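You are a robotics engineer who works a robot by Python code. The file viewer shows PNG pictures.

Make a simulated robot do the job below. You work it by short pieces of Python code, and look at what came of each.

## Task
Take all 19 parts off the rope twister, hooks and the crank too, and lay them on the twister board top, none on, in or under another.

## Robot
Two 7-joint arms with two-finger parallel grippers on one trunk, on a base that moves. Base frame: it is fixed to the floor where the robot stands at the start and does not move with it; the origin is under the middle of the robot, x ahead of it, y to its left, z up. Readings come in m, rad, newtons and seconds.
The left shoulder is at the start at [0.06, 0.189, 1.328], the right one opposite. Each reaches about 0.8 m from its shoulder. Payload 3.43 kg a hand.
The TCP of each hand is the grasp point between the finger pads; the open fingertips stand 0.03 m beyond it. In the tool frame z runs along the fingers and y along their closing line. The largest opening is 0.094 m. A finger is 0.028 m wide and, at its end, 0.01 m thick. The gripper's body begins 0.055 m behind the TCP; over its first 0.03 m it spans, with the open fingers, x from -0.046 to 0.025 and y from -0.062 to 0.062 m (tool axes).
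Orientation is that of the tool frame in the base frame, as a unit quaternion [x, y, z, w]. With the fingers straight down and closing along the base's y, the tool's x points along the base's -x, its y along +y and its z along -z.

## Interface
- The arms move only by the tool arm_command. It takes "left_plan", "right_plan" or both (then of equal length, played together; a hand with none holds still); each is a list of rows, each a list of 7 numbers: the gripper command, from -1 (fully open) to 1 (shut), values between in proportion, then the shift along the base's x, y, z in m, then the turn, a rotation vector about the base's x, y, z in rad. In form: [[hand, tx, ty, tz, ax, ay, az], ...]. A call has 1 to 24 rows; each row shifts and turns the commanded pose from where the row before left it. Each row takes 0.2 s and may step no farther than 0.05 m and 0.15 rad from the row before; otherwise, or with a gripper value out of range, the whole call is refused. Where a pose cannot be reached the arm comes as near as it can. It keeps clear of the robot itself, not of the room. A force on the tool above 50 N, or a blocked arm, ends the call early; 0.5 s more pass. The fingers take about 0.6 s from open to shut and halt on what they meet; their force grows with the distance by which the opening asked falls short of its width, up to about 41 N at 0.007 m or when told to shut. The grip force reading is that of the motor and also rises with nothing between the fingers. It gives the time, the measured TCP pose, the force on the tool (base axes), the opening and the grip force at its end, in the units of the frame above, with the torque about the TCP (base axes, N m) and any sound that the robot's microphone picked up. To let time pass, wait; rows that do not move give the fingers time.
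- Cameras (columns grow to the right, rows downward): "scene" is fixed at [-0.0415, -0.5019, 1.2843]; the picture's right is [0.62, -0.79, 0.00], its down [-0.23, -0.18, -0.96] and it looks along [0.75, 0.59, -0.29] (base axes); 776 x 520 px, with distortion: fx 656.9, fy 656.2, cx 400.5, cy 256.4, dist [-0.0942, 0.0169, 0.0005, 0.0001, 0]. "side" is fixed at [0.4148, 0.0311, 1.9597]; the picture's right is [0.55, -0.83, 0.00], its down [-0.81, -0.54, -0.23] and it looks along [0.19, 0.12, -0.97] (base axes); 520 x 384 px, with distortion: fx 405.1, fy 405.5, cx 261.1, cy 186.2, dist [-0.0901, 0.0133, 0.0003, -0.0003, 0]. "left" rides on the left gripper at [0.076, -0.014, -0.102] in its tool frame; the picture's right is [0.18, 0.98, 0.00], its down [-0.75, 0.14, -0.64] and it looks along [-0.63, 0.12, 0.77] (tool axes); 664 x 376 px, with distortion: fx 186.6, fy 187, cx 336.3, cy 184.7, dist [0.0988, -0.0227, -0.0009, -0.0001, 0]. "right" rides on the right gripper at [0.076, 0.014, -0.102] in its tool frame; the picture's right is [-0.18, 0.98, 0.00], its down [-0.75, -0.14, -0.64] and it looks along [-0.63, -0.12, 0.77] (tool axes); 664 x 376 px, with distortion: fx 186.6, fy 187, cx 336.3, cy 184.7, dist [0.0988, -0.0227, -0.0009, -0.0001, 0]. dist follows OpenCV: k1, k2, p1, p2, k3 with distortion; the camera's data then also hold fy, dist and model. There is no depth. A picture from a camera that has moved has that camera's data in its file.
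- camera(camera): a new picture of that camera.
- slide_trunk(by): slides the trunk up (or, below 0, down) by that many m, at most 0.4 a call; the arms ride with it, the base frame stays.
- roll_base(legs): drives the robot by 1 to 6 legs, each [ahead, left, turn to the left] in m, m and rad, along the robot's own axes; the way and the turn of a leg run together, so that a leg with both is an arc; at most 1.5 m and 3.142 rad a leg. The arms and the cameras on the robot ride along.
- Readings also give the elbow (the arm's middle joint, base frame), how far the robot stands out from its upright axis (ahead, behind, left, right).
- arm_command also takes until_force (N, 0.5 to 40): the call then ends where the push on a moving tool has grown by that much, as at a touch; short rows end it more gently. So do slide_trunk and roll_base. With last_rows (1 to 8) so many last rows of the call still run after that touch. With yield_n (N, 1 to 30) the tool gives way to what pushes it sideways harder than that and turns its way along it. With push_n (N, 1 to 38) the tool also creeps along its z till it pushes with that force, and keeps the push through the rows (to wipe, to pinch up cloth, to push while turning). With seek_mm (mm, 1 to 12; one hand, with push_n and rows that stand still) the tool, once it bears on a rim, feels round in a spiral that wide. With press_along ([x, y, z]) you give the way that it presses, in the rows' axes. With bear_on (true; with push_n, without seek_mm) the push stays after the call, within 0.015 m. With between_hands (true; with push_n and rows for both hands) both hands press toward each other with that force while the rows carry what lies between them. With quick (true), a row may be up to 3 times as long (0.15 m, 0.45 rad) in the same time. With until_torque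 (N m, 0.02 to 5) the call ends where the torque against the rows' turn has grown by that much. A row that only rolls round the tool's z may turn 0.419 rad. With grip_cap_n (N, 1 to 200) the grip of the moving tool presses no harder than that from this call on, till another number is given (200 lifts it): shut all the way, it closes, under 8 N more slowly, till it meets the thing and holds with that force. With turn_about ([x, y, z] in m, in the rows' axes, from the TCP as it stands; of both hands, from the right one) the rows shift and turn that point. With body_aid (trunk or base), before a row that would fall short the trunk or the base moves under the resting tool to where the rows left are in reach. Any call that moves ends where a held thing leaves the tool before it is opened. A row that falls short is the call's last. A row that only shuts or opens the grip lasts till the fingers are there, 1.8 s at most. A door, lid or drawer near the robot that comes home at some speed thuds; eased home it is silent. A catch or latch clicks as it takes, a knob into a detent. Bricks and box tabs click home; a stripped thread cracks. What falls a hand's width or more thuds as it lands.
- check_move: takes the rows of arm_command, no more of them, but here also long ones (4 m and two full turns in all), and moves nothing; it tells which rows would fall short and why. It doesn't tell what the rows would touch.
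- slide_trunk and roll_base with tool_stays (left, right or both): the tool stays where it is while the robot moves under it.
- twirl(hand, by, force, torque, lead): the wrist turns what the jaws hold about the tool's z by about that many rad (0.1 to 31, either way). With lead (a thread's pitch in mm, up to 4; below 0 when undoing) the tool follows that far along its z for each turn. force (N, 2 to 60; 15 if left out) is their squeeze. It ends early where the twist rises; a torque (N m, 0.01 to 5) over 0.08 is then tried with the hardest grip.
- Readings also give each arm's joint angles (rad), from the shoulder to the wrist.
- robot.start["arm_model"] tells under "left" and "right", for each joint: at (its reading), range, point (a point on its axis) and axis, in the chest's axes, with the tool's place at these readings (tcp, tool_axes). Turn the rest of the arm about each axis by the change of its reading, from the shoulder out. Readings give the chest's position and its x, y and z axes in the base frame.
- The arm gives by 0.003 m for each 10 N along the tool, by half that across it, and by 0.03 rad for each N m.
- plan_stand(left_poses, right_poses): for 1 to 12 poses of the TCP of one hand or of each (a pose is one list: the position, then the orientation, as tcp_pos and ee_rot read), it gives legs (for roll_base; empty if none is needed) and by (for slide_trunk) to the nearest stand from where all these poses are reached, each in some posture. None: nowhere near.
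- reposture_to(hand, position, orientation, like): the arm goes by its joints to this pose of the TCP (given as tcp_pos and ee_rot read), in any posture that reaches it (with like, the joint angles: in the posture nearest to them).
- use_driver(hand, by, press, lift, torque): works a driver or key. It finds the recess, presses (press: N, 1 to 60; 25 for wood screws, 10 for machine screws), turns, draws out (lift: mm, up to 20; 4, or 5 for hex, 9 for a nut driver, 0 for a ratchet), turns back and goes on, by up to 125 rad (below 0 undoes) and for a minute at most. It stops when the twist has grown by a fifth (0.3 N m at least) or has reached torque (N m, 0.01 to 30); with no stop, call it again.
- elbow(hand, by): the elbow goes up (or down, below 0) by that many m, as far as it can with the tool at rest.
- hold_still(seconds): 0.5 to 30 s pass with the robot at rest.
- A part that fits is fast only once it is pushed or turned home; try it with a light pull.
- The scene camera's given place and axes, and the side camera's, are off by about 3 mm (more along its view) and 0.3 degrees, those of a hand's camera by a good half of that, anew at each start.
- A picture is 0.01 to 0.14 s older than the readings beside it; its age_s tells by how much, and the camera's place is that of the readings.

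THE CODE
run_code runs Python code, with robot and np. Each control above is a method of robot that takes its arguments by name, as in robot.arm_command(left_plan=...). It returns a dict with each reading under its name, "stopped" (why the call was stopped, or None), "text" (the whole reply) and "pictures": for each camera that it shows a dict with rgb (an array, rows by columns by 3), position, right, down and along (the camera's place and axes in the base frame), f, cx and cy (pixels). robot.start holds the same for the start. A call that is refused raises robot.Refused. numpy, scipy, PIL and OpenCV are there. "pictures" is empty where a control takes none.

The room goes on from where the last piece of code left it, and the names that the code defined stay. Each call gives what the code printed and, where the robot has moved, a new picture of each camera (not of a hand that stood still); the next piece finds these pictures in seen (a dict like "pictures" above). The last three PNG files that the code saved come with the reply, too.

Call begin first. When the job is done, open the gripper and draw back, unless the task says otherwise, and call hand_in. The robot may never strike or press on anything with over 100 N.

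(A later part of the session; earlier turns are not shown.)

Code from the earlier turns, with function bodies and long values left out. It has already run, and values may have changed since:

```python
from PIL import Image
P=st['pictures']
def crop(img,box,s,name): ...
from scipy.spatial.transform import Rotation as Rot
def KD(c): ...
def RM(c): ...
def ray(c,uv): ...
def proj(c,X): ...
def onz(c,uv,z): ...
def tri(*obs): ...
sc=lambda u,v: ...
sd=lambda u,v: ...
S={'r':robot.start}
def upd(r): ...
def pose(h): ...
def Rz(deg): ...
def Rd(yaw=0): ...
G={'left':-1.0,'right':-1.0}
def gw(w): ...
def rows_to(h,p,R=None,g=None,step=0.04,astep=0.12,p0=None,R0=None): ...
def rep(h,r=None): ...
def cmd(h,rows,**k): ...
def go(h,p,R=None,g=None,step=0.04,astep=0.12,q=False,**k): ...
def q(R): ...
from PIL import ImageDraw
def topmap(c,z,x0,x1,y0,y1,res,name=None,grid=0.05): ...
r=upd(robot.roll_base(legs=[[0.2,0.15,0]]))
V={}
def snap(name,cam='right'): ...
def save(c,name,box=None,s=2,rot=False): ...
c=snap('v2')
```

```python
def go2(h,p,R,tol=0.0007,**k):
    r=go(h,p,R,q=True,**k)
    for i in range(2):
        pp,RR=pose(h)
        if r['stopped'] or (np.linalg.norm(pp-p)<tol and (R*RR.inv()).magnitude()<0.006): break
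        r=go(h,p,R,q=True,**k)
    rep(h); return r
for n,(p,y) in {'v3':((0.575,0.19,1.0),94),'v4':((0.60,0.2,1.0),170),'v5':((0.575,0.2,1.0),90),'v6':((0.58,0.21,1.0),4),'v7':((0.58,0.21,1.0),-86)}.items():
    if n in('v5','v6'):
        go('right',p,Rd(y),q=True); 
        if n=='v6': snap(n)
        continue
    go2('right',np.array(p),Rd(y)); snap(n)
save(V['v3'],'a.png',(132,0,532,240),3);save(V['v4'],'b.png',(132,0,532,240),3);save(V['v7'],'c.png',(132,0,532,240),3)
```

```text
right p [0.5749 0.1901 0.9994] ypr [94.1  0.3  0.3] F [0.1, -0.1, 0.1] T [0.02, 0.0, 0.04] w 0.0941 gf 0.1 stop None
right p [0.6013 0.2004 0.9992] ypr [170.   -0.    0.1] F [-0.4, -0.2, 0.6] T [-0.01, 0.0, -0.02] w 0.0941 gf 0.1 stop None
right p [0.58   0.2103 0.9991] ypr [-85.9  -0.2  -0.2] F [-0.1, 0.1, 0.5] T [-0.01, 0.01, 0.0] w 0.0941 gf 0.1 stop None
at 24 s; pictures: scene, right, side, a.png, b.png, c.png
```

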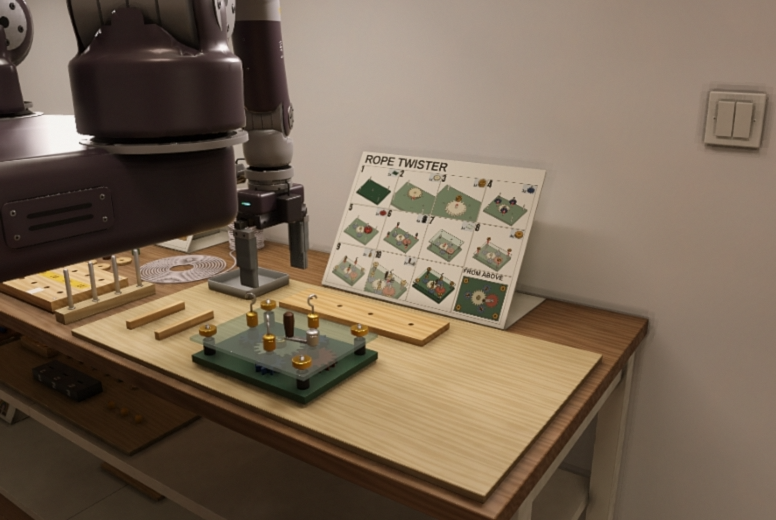

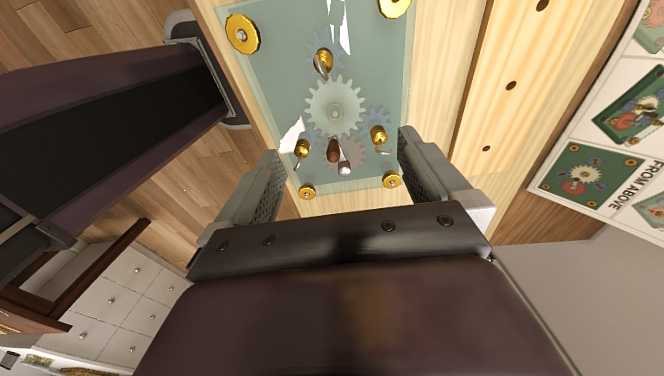

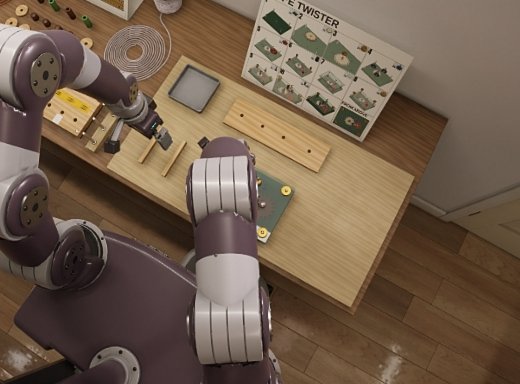

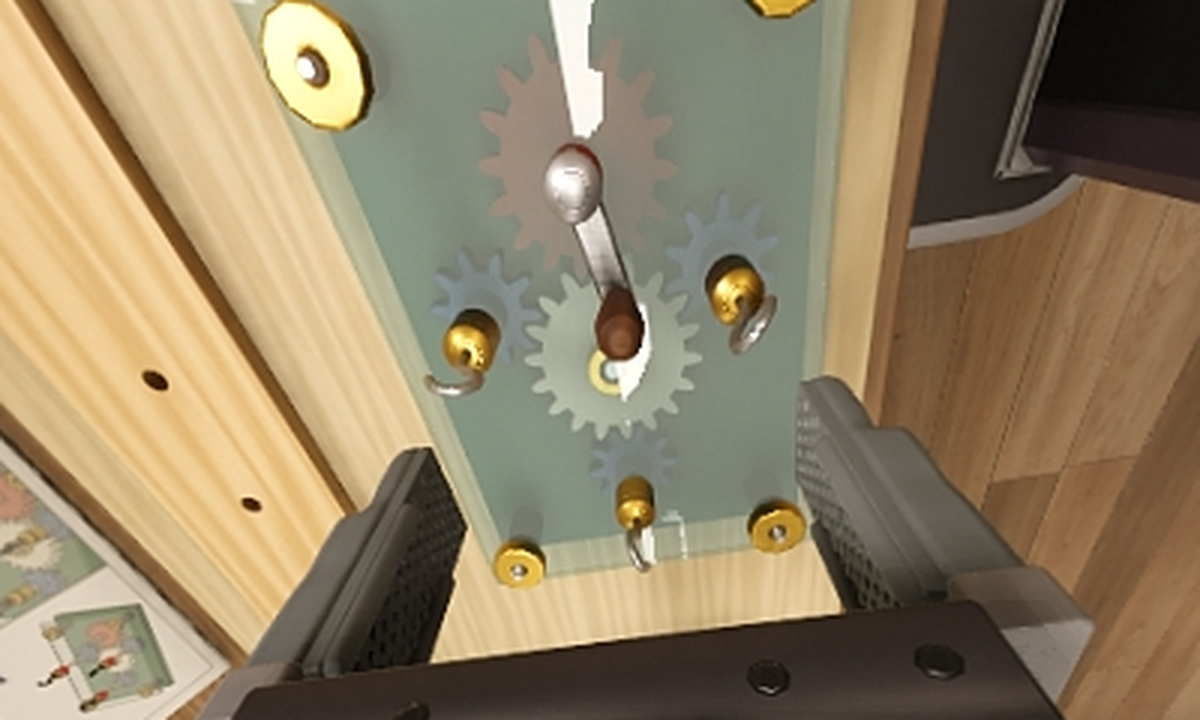

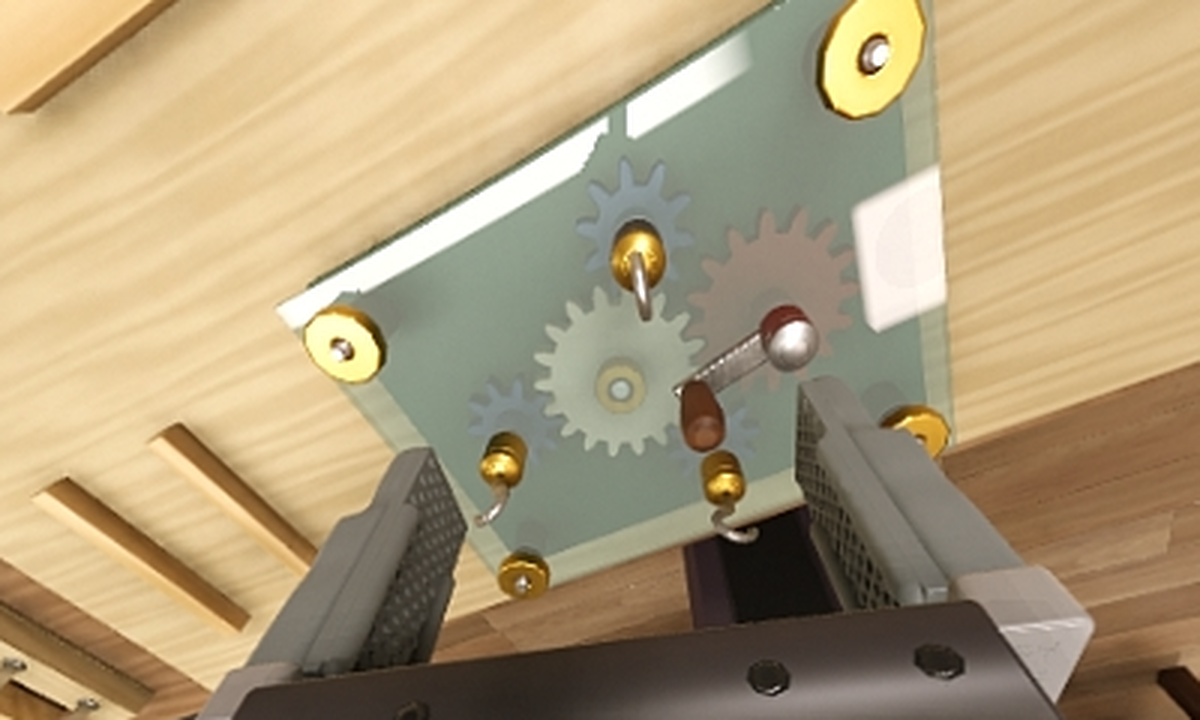

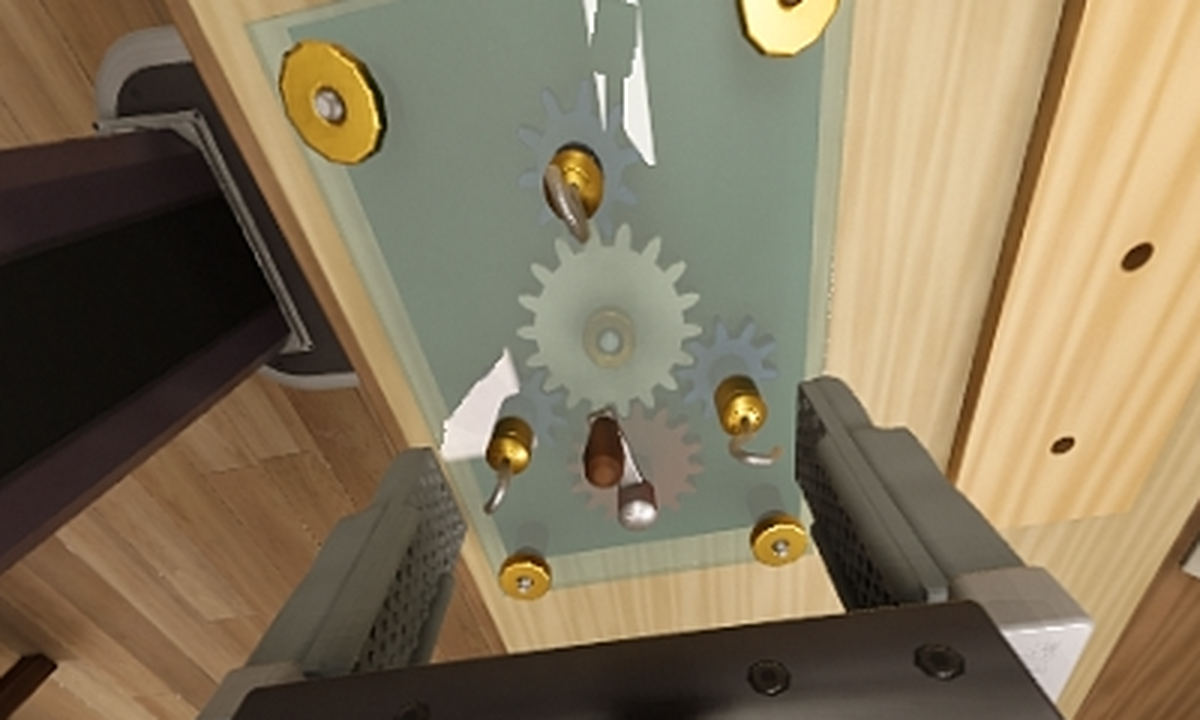

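```python
from scipy.optimize import least_squares
f3=lambda u,v:(132+(u+0.5)/3-0.5,(v+0.5)/3-0.5)
OBS={'v1':dict(FR=(321,301),FL=(879,180),C=(638,397),hub=(484,453),knob=(563,449),hF=(543,320),hL=(779,403),hB=(598,526)),
'v2':dict(FR=(226,102),C=(626,267),hub=(441,325),knob=(535,301),hF=(504,122),hL=(803,255),hB=(581,432),H1=(527,627),H2=(651,610),H3=(758,596)),
'v3':dict(BR=(310,67),hub=(573,187),knob=(620,336),hB=(468,349),hF=(738,299),hL=(636,512),BL=(519,571),FL=(778,533),H2=(155,380),H3=(251,504)),
'v4':dict(BR=(876,53),BL=(341,351),FL=(523,583),C=(621,389),hub=(793,346),knob=(704,431),hB=(638,262),hL=(500,468),hF=(725,488)),
'v7':dict(FL=(326,104),C=(609,341),FR=(524,583),BR=(782,548),hub=(638,511),knob=(603,470),hL=(574,185),hF=(507,456),hB=(744,413),H2=(1137,256),H1=(1062,445))}
names=sorted({k for v in OBS.values() for k in v})
X0={}
for n in names:
    X0[n],e=tri(*[(V[v],f3(*o[n])) for v,o in OBS.items() if n in o]); print(n,X0[n],e)
def corr(c,x):
    R=RM(c); c2=dict(c); c2['position']=np.array(c['position'])+R.T@x[:3]
    R2=Rot.from_rotvec(x[3:6]).as_matrix()@R
    c2['right'],c2['down'],c2['along']=R2; return c2
def res(x):
    o=[]
    for v,ob in OBS.items():
        c=corr(V[v],x[:6])
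        for n,uv in ob.items():
            i=names.index(n); o+=list((proj(c,x[6+3*i:9+3*i])-f3(*uv))/0.5)
    return np.array(o+list(x[:3]/0.002)+list(x[3:6]/0.003))
sol=least_squares(res,np.concatenate([np.zeros(6)]+[X0[n] for n in names]),loss='soft_l1')
CX={'right':sol.x[:6],'left':np.zeros(6)}; print(sol.x[:6],np.std(res(sol.x))*0.5)
PT={n:sol.x[6+3*i:9+3*i] for i,n in enumerate(names)}
for n in names: print(n,PT[n])
for a,b in [('FL','FR'),('BL','BR'),('FL','BL'),('FR','BR'),('C','hub'),('C','hL'),('C','hF'),('C','hB'),('hub','knob')]:
    d=PT[a]-PT[b]; print(a,b,np.linalg.norm(d[:2]).round(4),np.degrees(np.arctan2(d[1],d[0])).round(1))
```

```text
BL [0.6351 0.2955 0.8903] [0.0004, 0.0004]
BR [0.6492 0.1078 0.8931] [0.0013, 0.0009, 0.0009]
C [0.5783 0.2062 0.8696] [0.0009, 0.0005, 0.0008, 0.0009]
FL [0.5083 0.2852 0.8922] [0.0014, 0.0006, 0.0008, 0.0008]
FR [0.5218 0.0989 0.8909] [0.0006, 0.0003, 0.0009]
H1 [0.7891 0.1195 0.8482] [0.0008, 0.0008]
H2 [0.7843 0.2017 0.847 ] [0.0008, 0.0006, 0.0012]
H3 [0.7791 0.2699 0.8467] [0.0002, 0.0002]
hB [0.6275 0.1825 0.8968] [0.0015, 0.0006, 0.0009, 0.0009, 0.0018]
hF [0.5326 0.1759 0.8991] [0.0008, 0.0007, 0.0015, 0.0014, 0.0012]
hL [0.5747 0.2616 0.8976] [0.0002, 0.0022, 0.0018, 0.0007, 0.0011]
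hub [0.5826 0.1401 0.8967] [0.0009, 0.0005, 0.0011, 0.0017, 0.0015]
knob [0.5726 0.177  0.9183] [0.0007, 0.0012, 0.0011, 0.0012, 0.0013]
[-0.0009 -0.0006 -0.0009  0.0032  0.0007 -0.0003] 0.3482764467857945
BL [0.6362 0.2958 0.8909]
BR [0.6496 0.1077 0.8928]
C [0.578  0.2059 0.8692]
FL [0.5082 0.2855 0.8922]
FR [0.5209 0.0983 0.8913]
H1 [0.7901 0.118  0.8473]
H2 [0.7849 0.2011 0.847 ]
H3 [0.7796 0.2691 0.8476]
hB [0.6278 0.1822 0.8972]
hF [0.5321 0.1757 0.8992]
hL [0.5747 0.2614 0.8975]
hub [0.5825 0.1397 0.8966]
knob [0.5725 0.1768 0.9177]
FL FR 0.1877 93.9
BL BR 0.1885 94.1
FL BL 0.1284 -175.4
FR BR 0.129 -175.8
C hub 0.0664 93.9
C hL 0.0556 -86.6
C hF 0.0549 33.3
C hB 0.0551 154.6
hub knob 0.0384 -74.9
at 24 s; pictures: none, as the robot has not moved
```

```python
def refine(c,ob):
    def rs(x):
        cc=corr(c,x); return np.concatenate([(proj(cc,PT[n])-uv)/0.5 for n,uv in ob.items()]+[x[:3]/0.004,x[3:]/0.006])
    s=least_squares(rs,np.zeros(6),loss='soft_l1'); print(s.x,np.round(rs(s.x)[:-6]*0.5,1)); return s.x
CX['scene']=refine(P['scene'],dict(FL=sc(168,331),BL=sc(530,181),BR=sc(1077,331),FR=sc(730,517),hL=sc(433,260),hB=sc(799,272),hF=sc(535,395),knob=sc(653,256),hub=sc(796,363),H1=(406,323),H2=(370,313.5),H3=(340.5,305.5)))
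CX['side']=refine(P['side'],dict(FL=sd(220,473),BL=sd(389,190),BR=sd(813,423),FR=sd(647,715),hL=sd(367,366),hB=sd(620,366),hF=sd(493,578),knob=sd(548,477),hub=sd(650,520),C=sd(496,447),H1=sd(974,148),H2=sd(795,50)))
def cam(name,c=None):
    if c is None: c=robot.camera(camera=name)['pictures'][name]
    return corr(dict(c),CX[name])
cs=cam('scene',P['scene'])
def zoom(c,X,half,s,name=None,ticks=None,marks=None):
    u,v=proj(c,X); u0,v0=int(u-half),int(v-half)
    im=Image.fromarray(c['rgb']).crop((u0,v0,u0+2*half,v0+2*half)).resize((2*half*s,2*half*s),Image.LANCZOS)
    d=ImageDraw.Draw(im)
    T=lambda Y:(proj(c,Y)-[u0,v0]+0.5)*s
    if ticks is not None:
        for z in ticks:
            a=T([X[0],X[1],z]); d.line([(a[0]-5,a[1]),(a[0]+5,a[1])],fill=(0,255,255)); d.text((a[0]+8,a[1]-5),'%.3f'%z,fill=(0,255,255))
    for m in (marks or []):
        a=T(m); d.line([(a[0]-6,a[1]),(a[0]+6,a[1])],fill=(255,0,255)); d.line([(a[0],a[1]-6),(a[0],a[1]+6)],fill=(255,0,255))
    if name: im.save(name)
    return im
def mosaic(ims,name,cols=3):
    w=max(i.width for i in ims);h=max(i.height for i in ims);rows=(len(ims)+cols-1)//cols
    M=Image.new('RGB',(w*min(cols,len(ims)),h*rows))
    for k,i in enumerate(ims): M.paste(i,((k%cols)*w,(k//cols)*h))
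    M.save(name)
mosaic([zoom(cs,[*PT[n][:2],z],26,10,ticks=np.arange(0.84,0.935,0.005)) for n,z in [('FR',0.87),('BR',0.87),('FL',0.87),('hF',0.895),('hub',0.885),('hB',0.9)]],'a.png')
print(tri((cs,(484,497)),(cam('side',P['side']),(352,307))))
```

```text
[ 0.001   0.0089  0.0072 -0.0055 -0.0075  0.0032] [ 0.8 -0.   0.1  1.2 -0.4 -0.  -0.1  0.3  0.9 -0.3  0.2 -0.2 -0.1 -1.6 -0.1  1.2 -0.6  0.8  3.   0.1 -0.4 -0.6 -1.4 -0.7]
[ 0.0007 -0.0016  0.0104  0.0009  0.0003 -0.0016] [ 0.   0.  -0.   0.2  0.1 -0.2  0.2  0.3  0.4 -0.6 -0.1 -0.8 -0.1 -0.3  0.1 -0.1 -0.5 -0.1  0.4  0.3 -0.4  0.5 -0.2  0.8]
(array([ 0.4903, -0.2108,  0.8262]), [0.0015, 0.0015])
at 24 s; pictures: a.png
```

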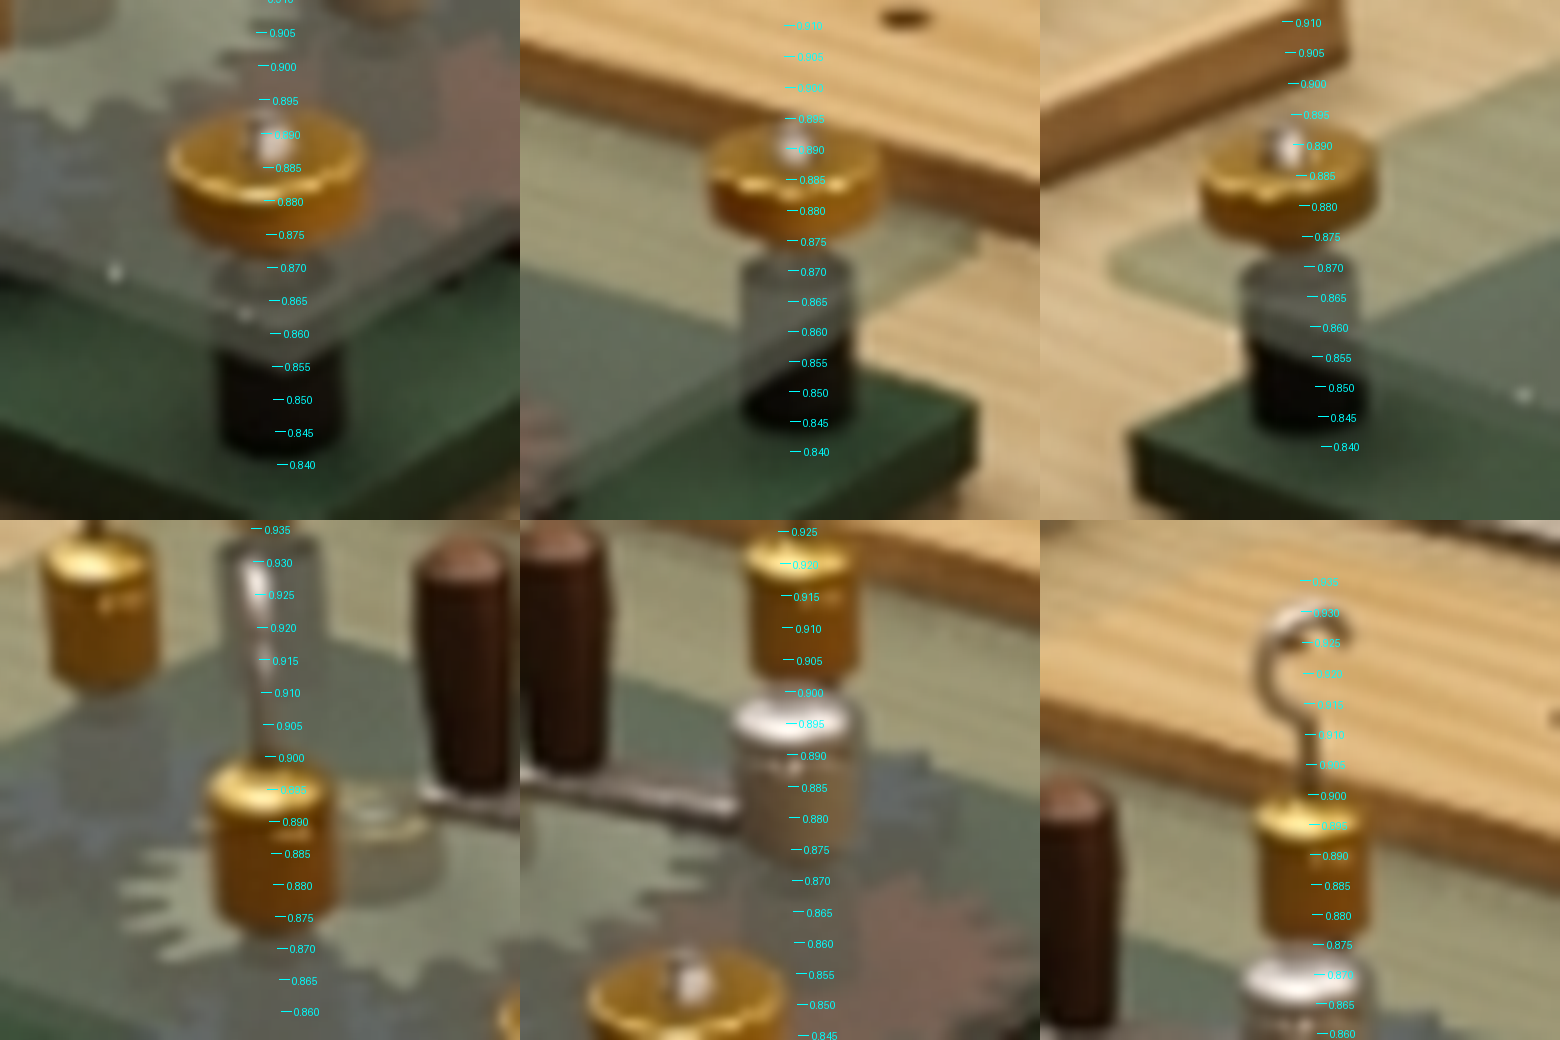

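```python
go('right',(0.58,0.1,1.0),Rd(4),q=True)
go('right',(0.68,-0.05,0.98),Rd(4),g=1.0)
go2('right',np.array((0.68,-0.05,0.875)),Rd(4))
c=snap('closed'); save(c,'a.png',(232,60,432,240),5)
r=cmd('right',[[1,0,0,-0.0015,0,0,0]]*20,until_force=3); rep('right'); print(r['text'])
go('right',(0.68,-0.05,0.90),Rd(4))
```

```text
right p [ 0.6805 -0.0517  0.9777] ypr [ 3.9  0.5 -0. ] F [-0.2, -0.5, -0.2] T [0.0, 0.01, -0.01] w 0.0 gf 31.3 stop None
right p [ 0.6819 -0.0495  0.8755] ypr [4.4 0.  0.1] F [-0.4, 0.3, 0.6] T [0.02, 0.0, -0.01] w 0.0 gf 31.5 stop None
right p [ 0.682  -0.0518  0.8615] ypr [4.4 0.  0.1] F [0.1, 0.1, -0.5] T [0.01, -0.03, 0.0] w 0.0 gf 31.5 stop stopped in row 10 (right hand): the force on the tool changed by as much as was asked; the commanded pose now lies on the row's line, as far along as the tool got
time: 34.9
left_tcp_pos: [0.5503, 0.4348, 1.0925]
left_ee_rot: [-0.001, 1.0, 0.0, 0.0]
left_ft_force: [0.3, 1.0, 0.1]
left_wrist_torque: [-0.01, 0.03, 0.02]
left_grip_width: 0.0939
left_grasp_force: 0.1
left_joint angles: [0.311, 0.367, 0.515, 2.005, 0.003, 0.253, -0.316]
left_elbow: [0.4515, 0.4013, 1.5488]
right_tcp_pos: [0.682, -0.0518, 0.8615]
right_ee_rot: [-0.038, 0.999, 0.001, 0.0]
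right_ft_force: [0.1, 0.1, -0.5]
right_wrist_torque: [0.01, -0.03, 0.0]
right_grip_width: 0.0
right_grasp_force: 31.5
right_joint angles: [0.037, 1.288, 0.435, 1.103, 0.009, 0.314, -0.122]
right_elbow: [0.567, -0.0472, 1.3167]
right joints allow a turn about the tool's z of: [2.967, -2.793]
trunk travel left (down, up): [-0.901, 0.089]
robot x, y, heading: [0.1959, 0.1514, -0.002]
stands out: [0.53, 0.246, 0.344, 0.264]
chest position: [0.2004, 0.1527, 1.3284]
chest axes: [[1.0, 0.0, -0.002], [0.0, 1.0, -0.0003], [0.002, 0.0003, 1.0]]
stopped in row 10 (right hand): the force on the tool changed by as much as was asked; the commanded pose now lies on the row's line, as far along as the tool got
right p [ 0.6767 -0.0486  0.9015] ypr [ 3.8 -0.1  0. ] F [-0.6, 0.4, 0.0] T [-0.04, 0.03, 0.01] w 0.0 gf 32.0 stop None
at 36 s; pictures: scene, right, side, a.png
```

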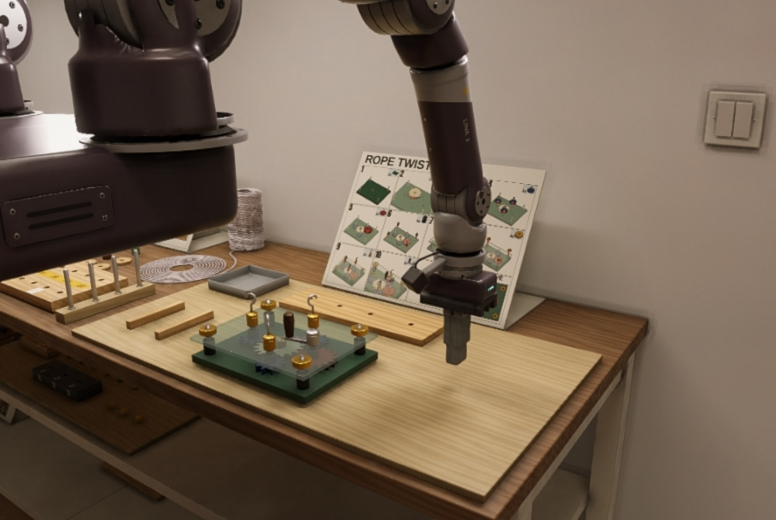

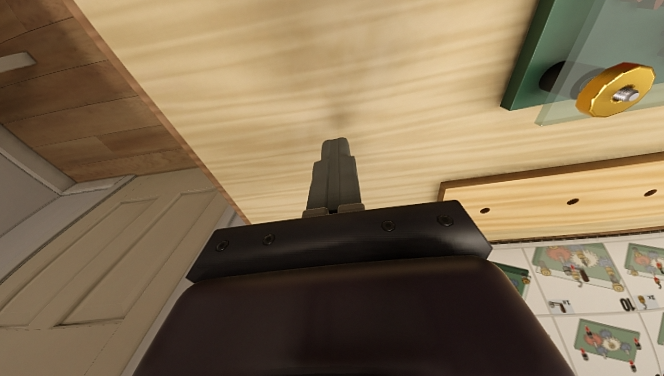

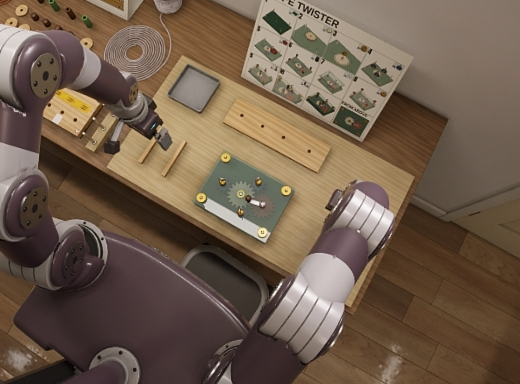

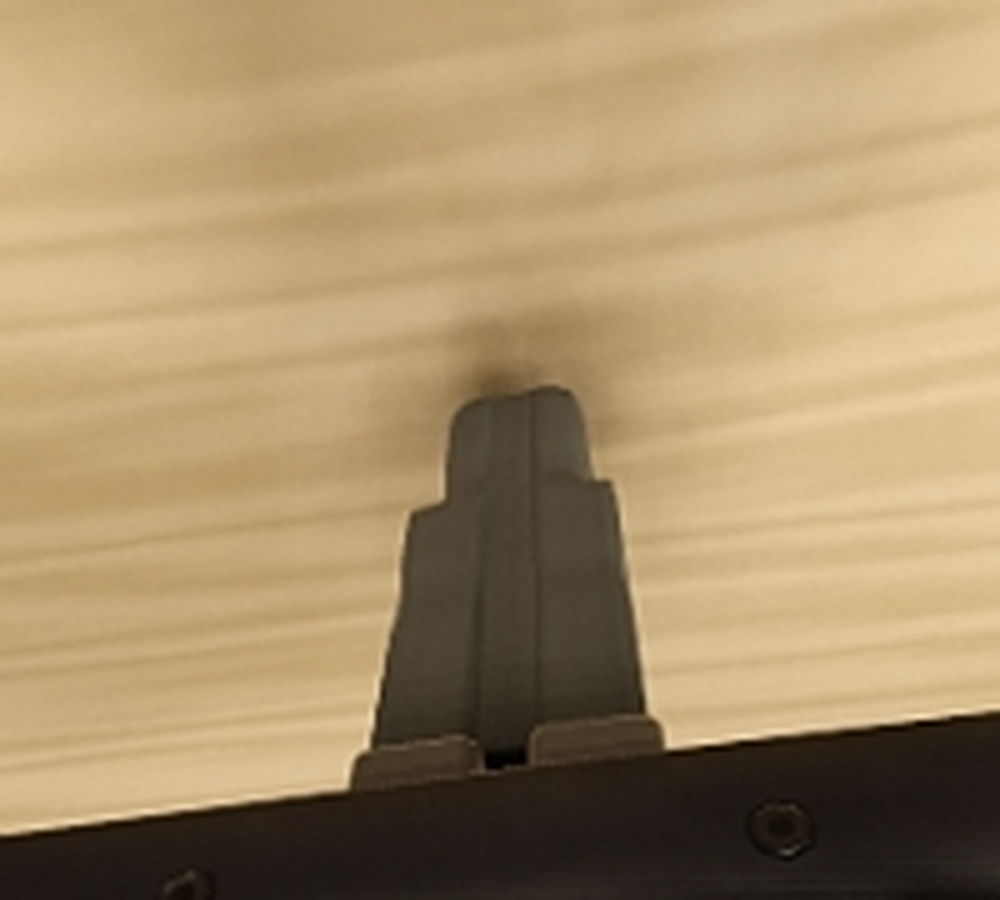

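```python
def pp_(t=''): print(t,pose('right')[0],S['r']['chest position'],S['r']['time'])
pp_()
cmd('right',[[1,0,0,0,0,0,0]]*3);pp_('zero')
upd(robot.hold_still(seconds=1));pp_('hold')
for d in [(0.002,0,0),(0.002,0,0),(-0.002,0,0),(-0.002,0,0),(0,0.002,0),(0,0.002,0),(0,-0.002,0),(0,-0.002,0)]:
    cmd('right',[[1,*d,0,0,0]]);pp_(str(d))
for dz in (-0.002,0.002,-0.002,0.002):
    cmd('right',[[1,0,0,dz,0,0,0]]*10);pp_(str(dz))
    cmd('right',[[1,0,0,0,0,0,0]]*3);pp_('zero')
```

```text
[ 0.6767 -0.0486  0.9015] [0.2008, 0.1532, 1.3283] 35.6
zero [ 0.677  -0.0482  0.9016] [0.2021, 0.153, 1.3296] 36.3
hold [ 0.677  -0.0482  0.9016] [0.2022, 0.1531, 1.3296] 37.3
(0.002, 0, 0) [ 0.6799 -0.0493  0.9002] [0.2022, 0.153, 1.3296] 37.8
(0.002, 0, 0) [ 0.6835 -0.0502  0.8997] [0.2022, 0.1531, 1.3296] 38.3
(-0.002, 0, 0) [ 0.6813 -0.0486  0.9016] [0.2022, 0.153, 1.3296] 39.0
(-0.002, 0, 0) [ 0.68   -0.0492  0.9019] [0.2022, 0.1531, 1.3296] 39.4
(0, 0.002, 0) [ 0.6793 -0.0452  0.9005] [0.2022, 0.1532, 1.3296] 40.0
(0, 0.002, 0) [ 0.6797 -0.0438  0.9006] [0.2022, 0.1531, 1.3296] 40.5
(0, -0.002, 0) [ 0.6789 -0.0462  0.9006] [0.2022, 0.153, 1.3296] 41.0
(0, -0.002, 0) [ 0.6794 -0.0489  0.9007] [0.2022, 0.1531, 1.3296] 41.5
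-0.002 [ 0.6787 -0.0482  0.8802] [0.2022, 0.1531, 1.3296] 44.0
zero [ 0.6788 -0.0483  0.8803] [0.2022, 0.1531, 1.3296] 44.6
0.002 [ 0.6784 -0.048   0.9005] [0.2022, 0.1531, 1.3296] 47.1
zero [ 0.6786 -0.0484  0.9007] [0.2022, 0.1531, 1.3296] 47.8
-0.002 [ 0.6783 -0.0491  0.8794] [0.2022, 0.1531, 1.3296] 50.3
zero [ 0.6785 -0.0492  0.8795] [0.2022, 0.1531, 1.3296] 50.9
0.002 [ 0.6792 -0.0483  0.9009] [0.2021, 0.153, 1.3296] 53.2
zero [ 0.6793 -0.0483  0.9007] [0.2022, 0.1531, 1.3296] 53.9
at 54 s; pictures: scene, side
```

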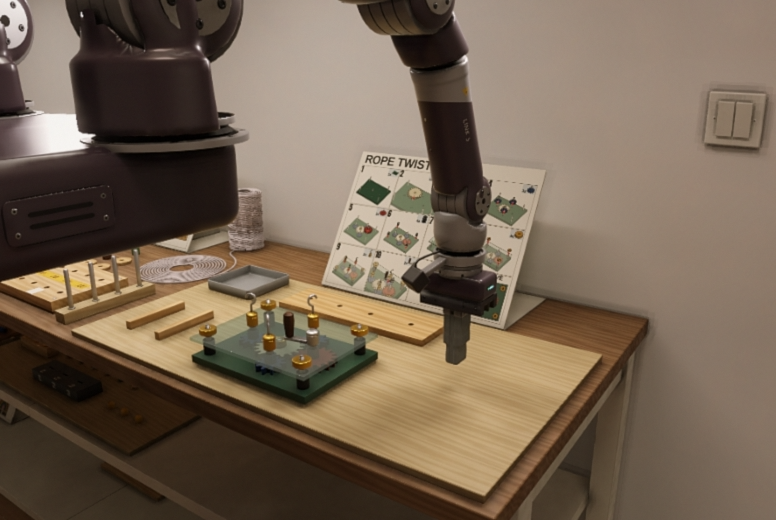

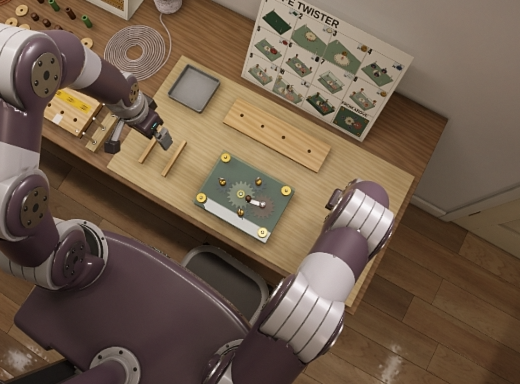

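```python
ZB=0.8315
BO=np.array([0.490,-0.211]);BU=np.array([np.cos(np.radians(4.1)),np.sin(np.radians(4.1))]);BV=np.array([-BU[1],BU[0]])
def B(u,v,z=None):
    p=BO+u*BU+v*BV; return p if z is None else np.array([*p,z])
def uv_(p): d=np.array(p[:2])-BO; return np.array([d@BU,d@BV])
def settle(h,p,R,tol=0.0007,n=4,g=None):
    p=np.array(p,float)
    for i in range(n):
        pp,RR=pose(h); e=p-pp; a=(R*RR.inv()).as_rotvec()
        if np.linalg.norm(e)<tol and np.linalg.norm(a)<0.006: break
        if np.linalg.norm(e)>0.02 or np.linalg.norm(a)>0.1: print('FAR OFF',e,a); return False
        r=cmd(h,[[G[h] if g is None else g,*(0.6*e),*(0.6*a)],[G[h] if g is None else g,0,0,0,0,0,0]])
        if r['stopped']: print(r['stopped']); return False
    return True
def go2(h,p,R,g=None,tol=0.0007,**k):
    r=go(h,p,R,g=g,q=True,**k)
    if r['stopped']: raise RuntimeError(r['stopped'])
    ok=settle(h,p,R,tol); rep(h)
    if not ok: raise RuntimeError('not settled')
go('right',(0.62,-0.05,1.02),Rd(4),g=gw(0.04),q=True)
r=upd(robot.roll_base(legs=[[0.03,0.10,0]])); print(r['stopped'],r['robot x, y, heading'],r['chest position'])
go('right',(*PT['hub'][:2],1.0),Rd(105),q=True)
go2('right',(*PT['hub'][:2],0.975),Rd(105))
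c=cam('right')
zoom(c,PT['hub'],90,5,'a.png',marks=[PT[n] for n in names])
```

```text
None [0.2266, 0.2528, -0.002] [0.2329, 0.2569, 1.3274]
right p [0.5791 0.1398 0.9745] ypr [105.   -0.2   0.1] F [-0.2, 0.4, 0.4] T [0.01, -0.01, 0.03] w 0.04 gf 0.0 stop None
at 64 s; pictures: scene, right, left, side, a.png
```

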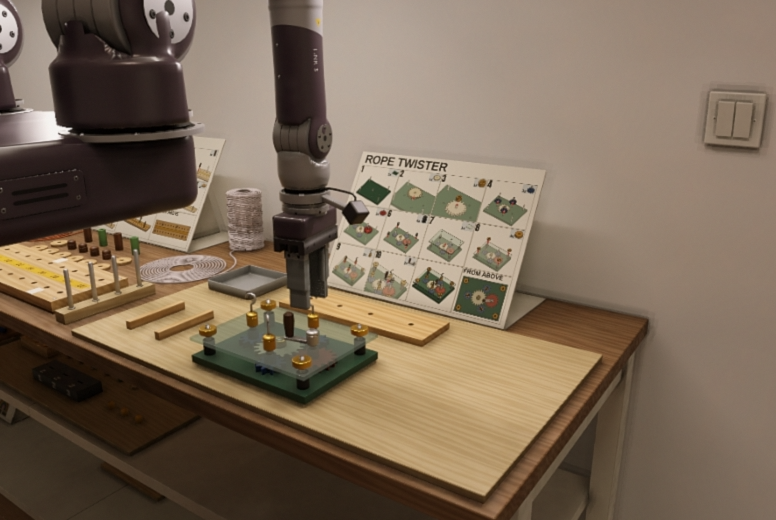

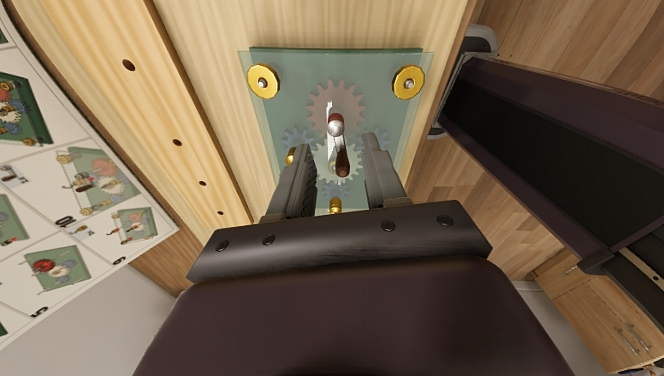

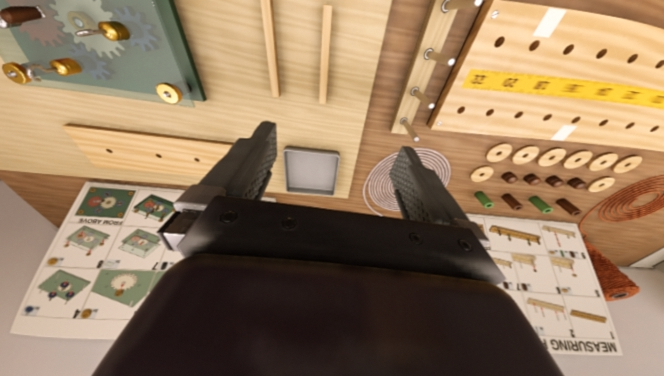

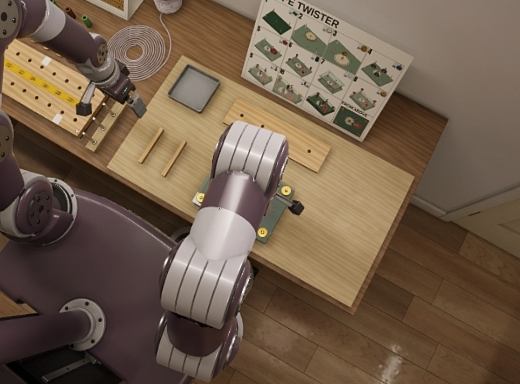

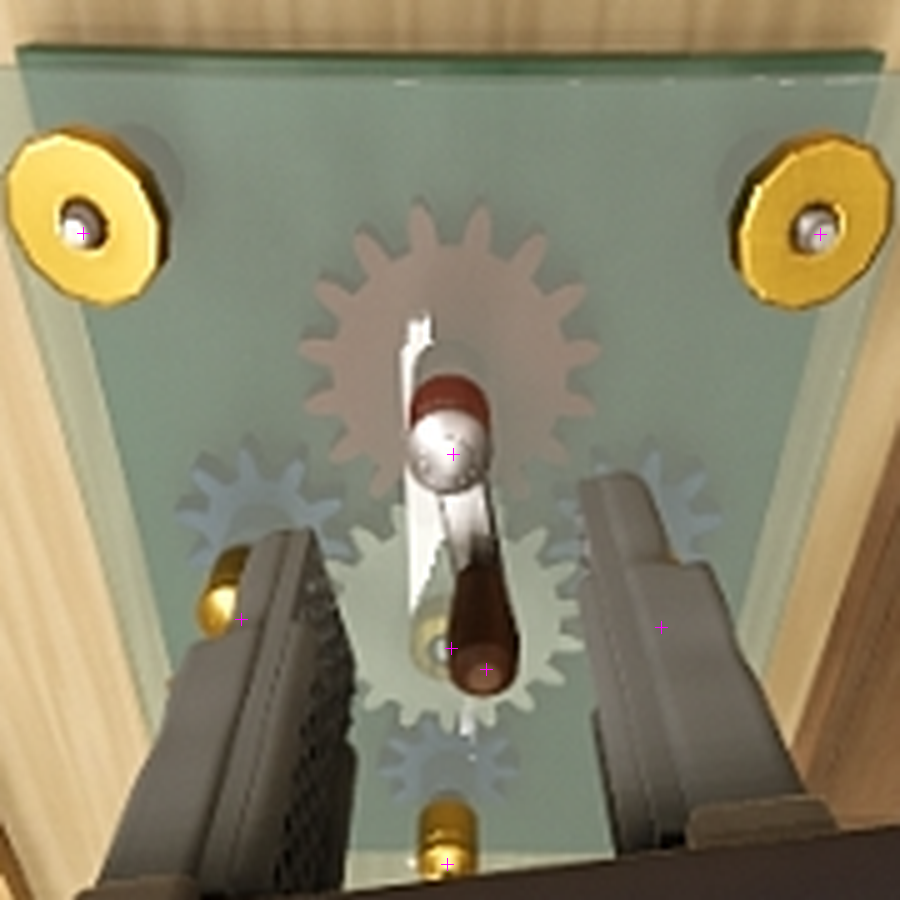

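```python
T=np.array([*PT['hub'][:2],0.975])
for i in range(4):
    e=T-pose('right')[0]
    cmd('right',[[G['right'],*(0.6*e),0,0,0],[G['right'],0,0,0,0,0,0]]); pp_(str(e))
print(S['r']['text'])
```

```text
[ 0.0034 -0.0001  0.0005] [0.5835 0.139  0.9753] [0.2312, 0.2546, 1.3247] 64.5
[-0.001   0.0007 -0.0003] [0.5824 0.1376 0.9748] [0.2312, 0.2546, 1.3247] 65.3
[0.0001 0.0021 0.0002] [0.5817 0.1406 0.9745] [0.2312, 0.2546, 1.3247] 65.8
[ 0.0008 -0.0009  0.0005] [0.5842 0.1397 0.9761] [0.2312, 0.2546, 1.3247] 66.3
time: 66.3
left_tcp_pos: [0.5803, 0.5346, 1.0922]
left_ee_rot: [0.001, 1.0, -0.001, 0.0]
left_ft_force: [-0.3, 0.3, -0.3]
left_wrist_torque: [-0.02, 0.01, -0.04]
left_grip_width: 0.0939
left_grasp_force: 0.0
left_joint angles: [0.311, 0.386, 0.468, 2.035, 0.003, 0.253, -0.314]
left_elbow: [0.4818, 0.5055, 1.5521]
right_tcp_pos: [0.5842, 0.1397, 0.9761]
right_ee_rot: [0.794, -0.608, 0.0, -0.002]
right_ft_force: [0.0, -0.7, 0.1]
right_wrist_torque: [0.01, -0.01, -0.01]
right_grip_width: 0.04
right_grasp_force: 0.1
right_joint angles: [-0.246, 0.588, 0.82, 1.676, 0.084, 0.052, -1.669]
right_elbow: [0.5305, 0.1256, 1.4505]
right joints allow a turn about the tool's z of: [6.283, -4.189]
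trunk travel left (down, up): [-0.901, 0.089]
robot x, y, heading: [0.2265, 0.2526, -0.002]
stands out: [0.407, 0.263, 0.344, 0.268]
chest position: [0.2312, 0.2546, 1.3247]
chest axes: [[1.0, -0.0002, -0.0015], [0.0002, 1.0, -0.0005], [0.0015, 0.0005, 1.0]]
at 66 s; pictures: scene, right, side
```

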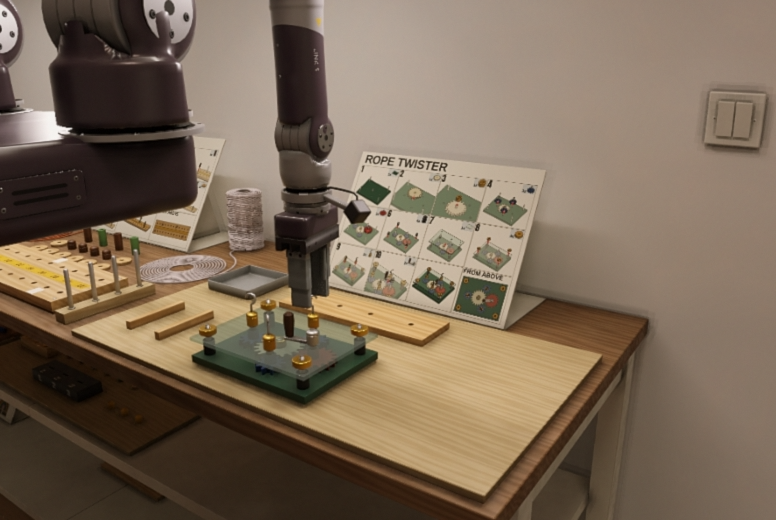

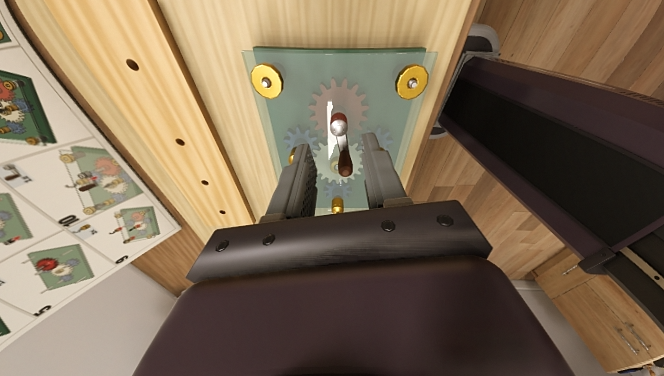

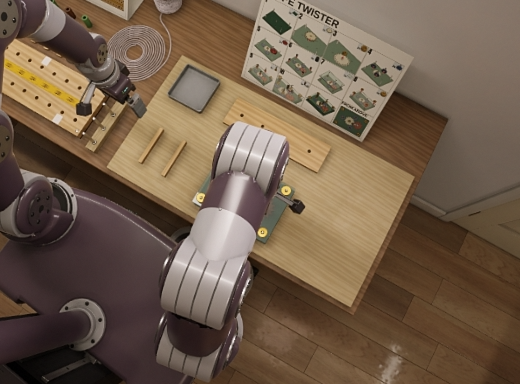

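```python
CP={h:list(pose(h)) for h in('left','right')}
CP['right'][0]=np.array([0.5830,0.1397,0.9753]);CP['right'][1]=Rd(105)
def cmd(h,rows,blend=0.3,**k):
    for i in range(0,len(rows),24):
        ch=rows[i:i+24]
        r=upd(robot.arm_command(**{h+'_plan':[[float(x) for x in w] for w in ch]},**k))
        G[h]=ch[-1][0]
        p,R=pose(h)
        if r['stopped'] or any(a in k for a in('yield_n','push_n')):
            CP[h]=[p,R]
            if r['stopped']: break
            continue
        for w in ch:
            CP[h][0]=CP[h][0]+np.array(w[1:4]); CP[h][1]=Rot.from_rotvec(w[4:7])*CP[h][1]
        e=p-CP[h][0]
        if np.linalg.norm(e)>0.006: print('  NOTE: off from commanded by',e)
        CP[h][0]=CP[h][0]+blend*e
        CP[h][1]=Rot.from_rotvec(blend*(R*CP[h][1].inv()).as_rotvec())*CP[h][1]
    for l in r['text'].split('\n'):
        if any(w in l.lower() for w in('sound','heard','click','thud','short','crack')): print('  >>',l)
    return r
def go(h,p,R=None,g=None,step=0.04,astep=0.12,q=False,**k):
    rows=rows_to(h,p,R,g,step,astep,p0=CP[h][0],R0=CP[h][1])
    r=cmd(h,rows,**k)
    if not q or r['stopped']: rep(h)
    return r
def settle(h,p,R,tol=0.0009,n=6):
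    p=np.array(p,float)
    for i in range(n):
        pp,RR=pose(h); e=p-pp; a=(R*RR.inv()).as_rotvec()
        if np.linalg.norm(e[:2])<tol and abs(e[2])<tol*1.2 and np.linalg.norm(a)<0.012: return True
        if np.linalg.norm(e)>0.01 or np.linalg.norm(a)>0.1: print('FAR OFF',e,a); return False
        d=p-CP[h][0]
        if np.linalg.norm(d)<0.0004: d=e/np.linalg.norm(e)*0.0004
        r=cmd(h,[[G[h],*d,*(R*CP[h][1].inv()).as_rotvec()],[G[h],0,0,0,0,0,0]])
        if r['stopped']: print(r['stopped']); return False
    return True
def go2(h,p,R,g=None,tol=0.0009,**k):
    r=go(h,p,R,g=g,q=True,**k)
    if r['stopped']: raise RuntimeError(r['stopped'])
    ok=settle(h,p,R,tol); rep(h)
    if not ok: raise RuntimeError('not settled')
def Fm(h='right',t=0.6):
    r=upd(robot.hold_still(seconds=t)); return np.array(r[h+'_ft_force'])
print(Fm())
go2('right',(*PT['hub'][:2],0.912),Rd(105),g=gw(0.036),step=0.005,until_force=4)
c=cam('right'); zoom(c,PT['hub'],70,6,'a.png',marks=[PT[n] for n in names])
zoom(cam('scene'),PT['hub'],60,7,'b.png')
```

```text
[ 0.8  0.5 -0.1]
right p [0.5824 0.1399 0.9116] ypr [105.1  -0.    0.3] F [0.0, 0.1, 0.5] T [-0.02, 0.01, 0.0] w 0.0359 gf 0.0 stop None
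at 70 s; pictures: scene, right, side, a.png, b.png
```

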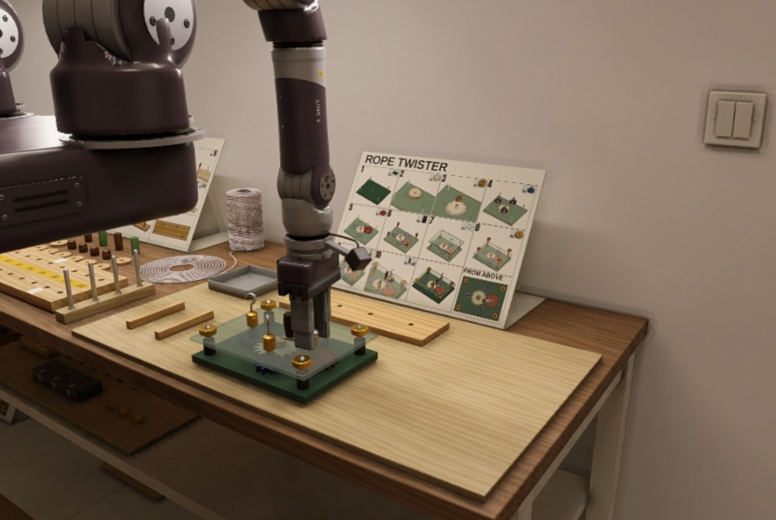

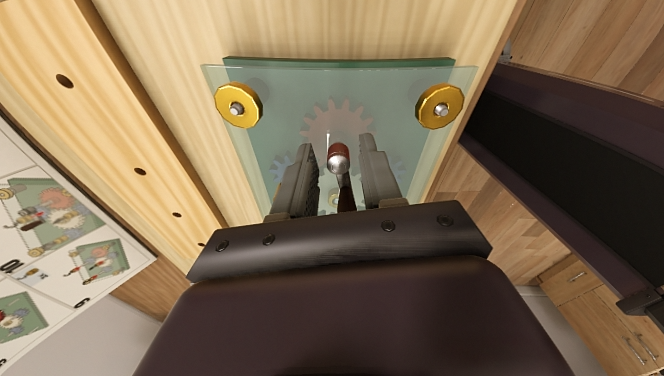

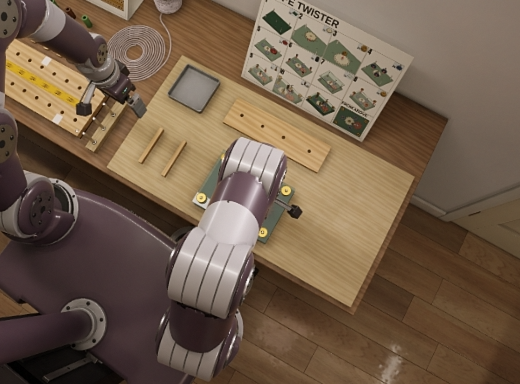

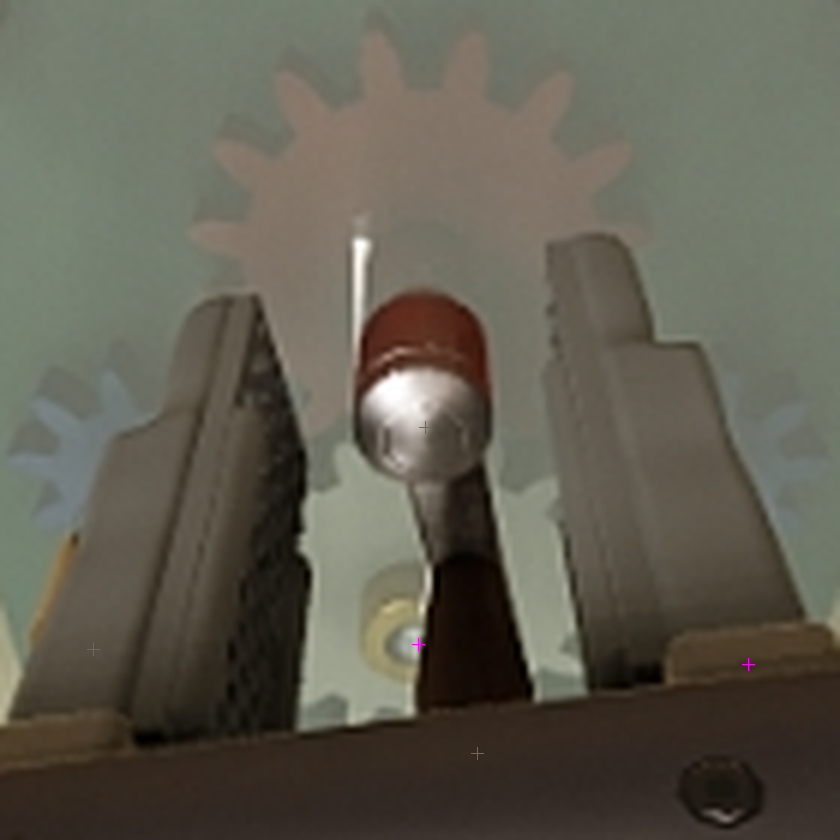

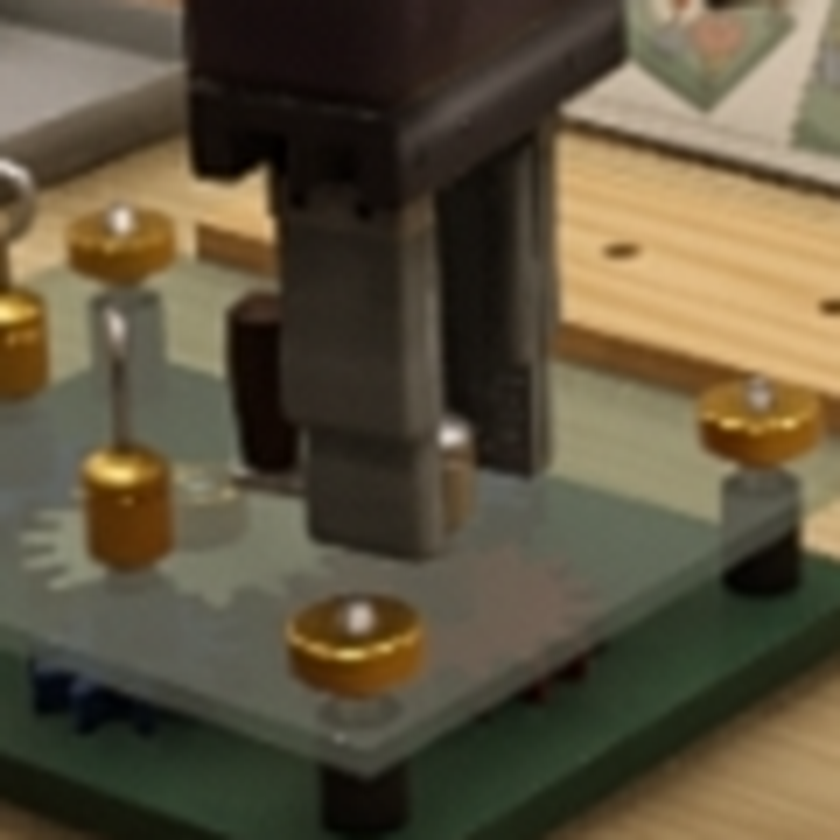

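```python
cmd('right',[[1,0,0,0,0,0,0]]*4,grip_cap_n=25); rep('right')
print(Fm())
r=cmd('right',[[1,0,0,0.001,0,0,0]]*8,until_force=8); rep('right')
print(Fm())
zoom(cam('scene'),PT['hub'],60,7,'b.png')
```

```text
right p [0.5832 0.1394 0.9122] ypr [105.1   0.   -0. ] F [-0.8, -0.2, -0.2] T [0.0, 0.0, 0.02] w 0.0173 gf 24.3 stop None
[-0.6 -0.9  0.2]
  >> heard: pop
right p [0.5838 0.1392 0.9134] ypr [105.1   0.2  -0. ] F [-1.7, -0.7, -0.6] T [0.0, 0.03, 0.0] w 0.0173 gf 23.4 stop stopped in row 4 (right hand): the force on the tool changed by as much as was asked; the commanded pose now lies on the row's line, as far along as the tool got
[-1.2 -0.1 -0.1]
at 74 s; pictures: scene, right, side, b.png
```

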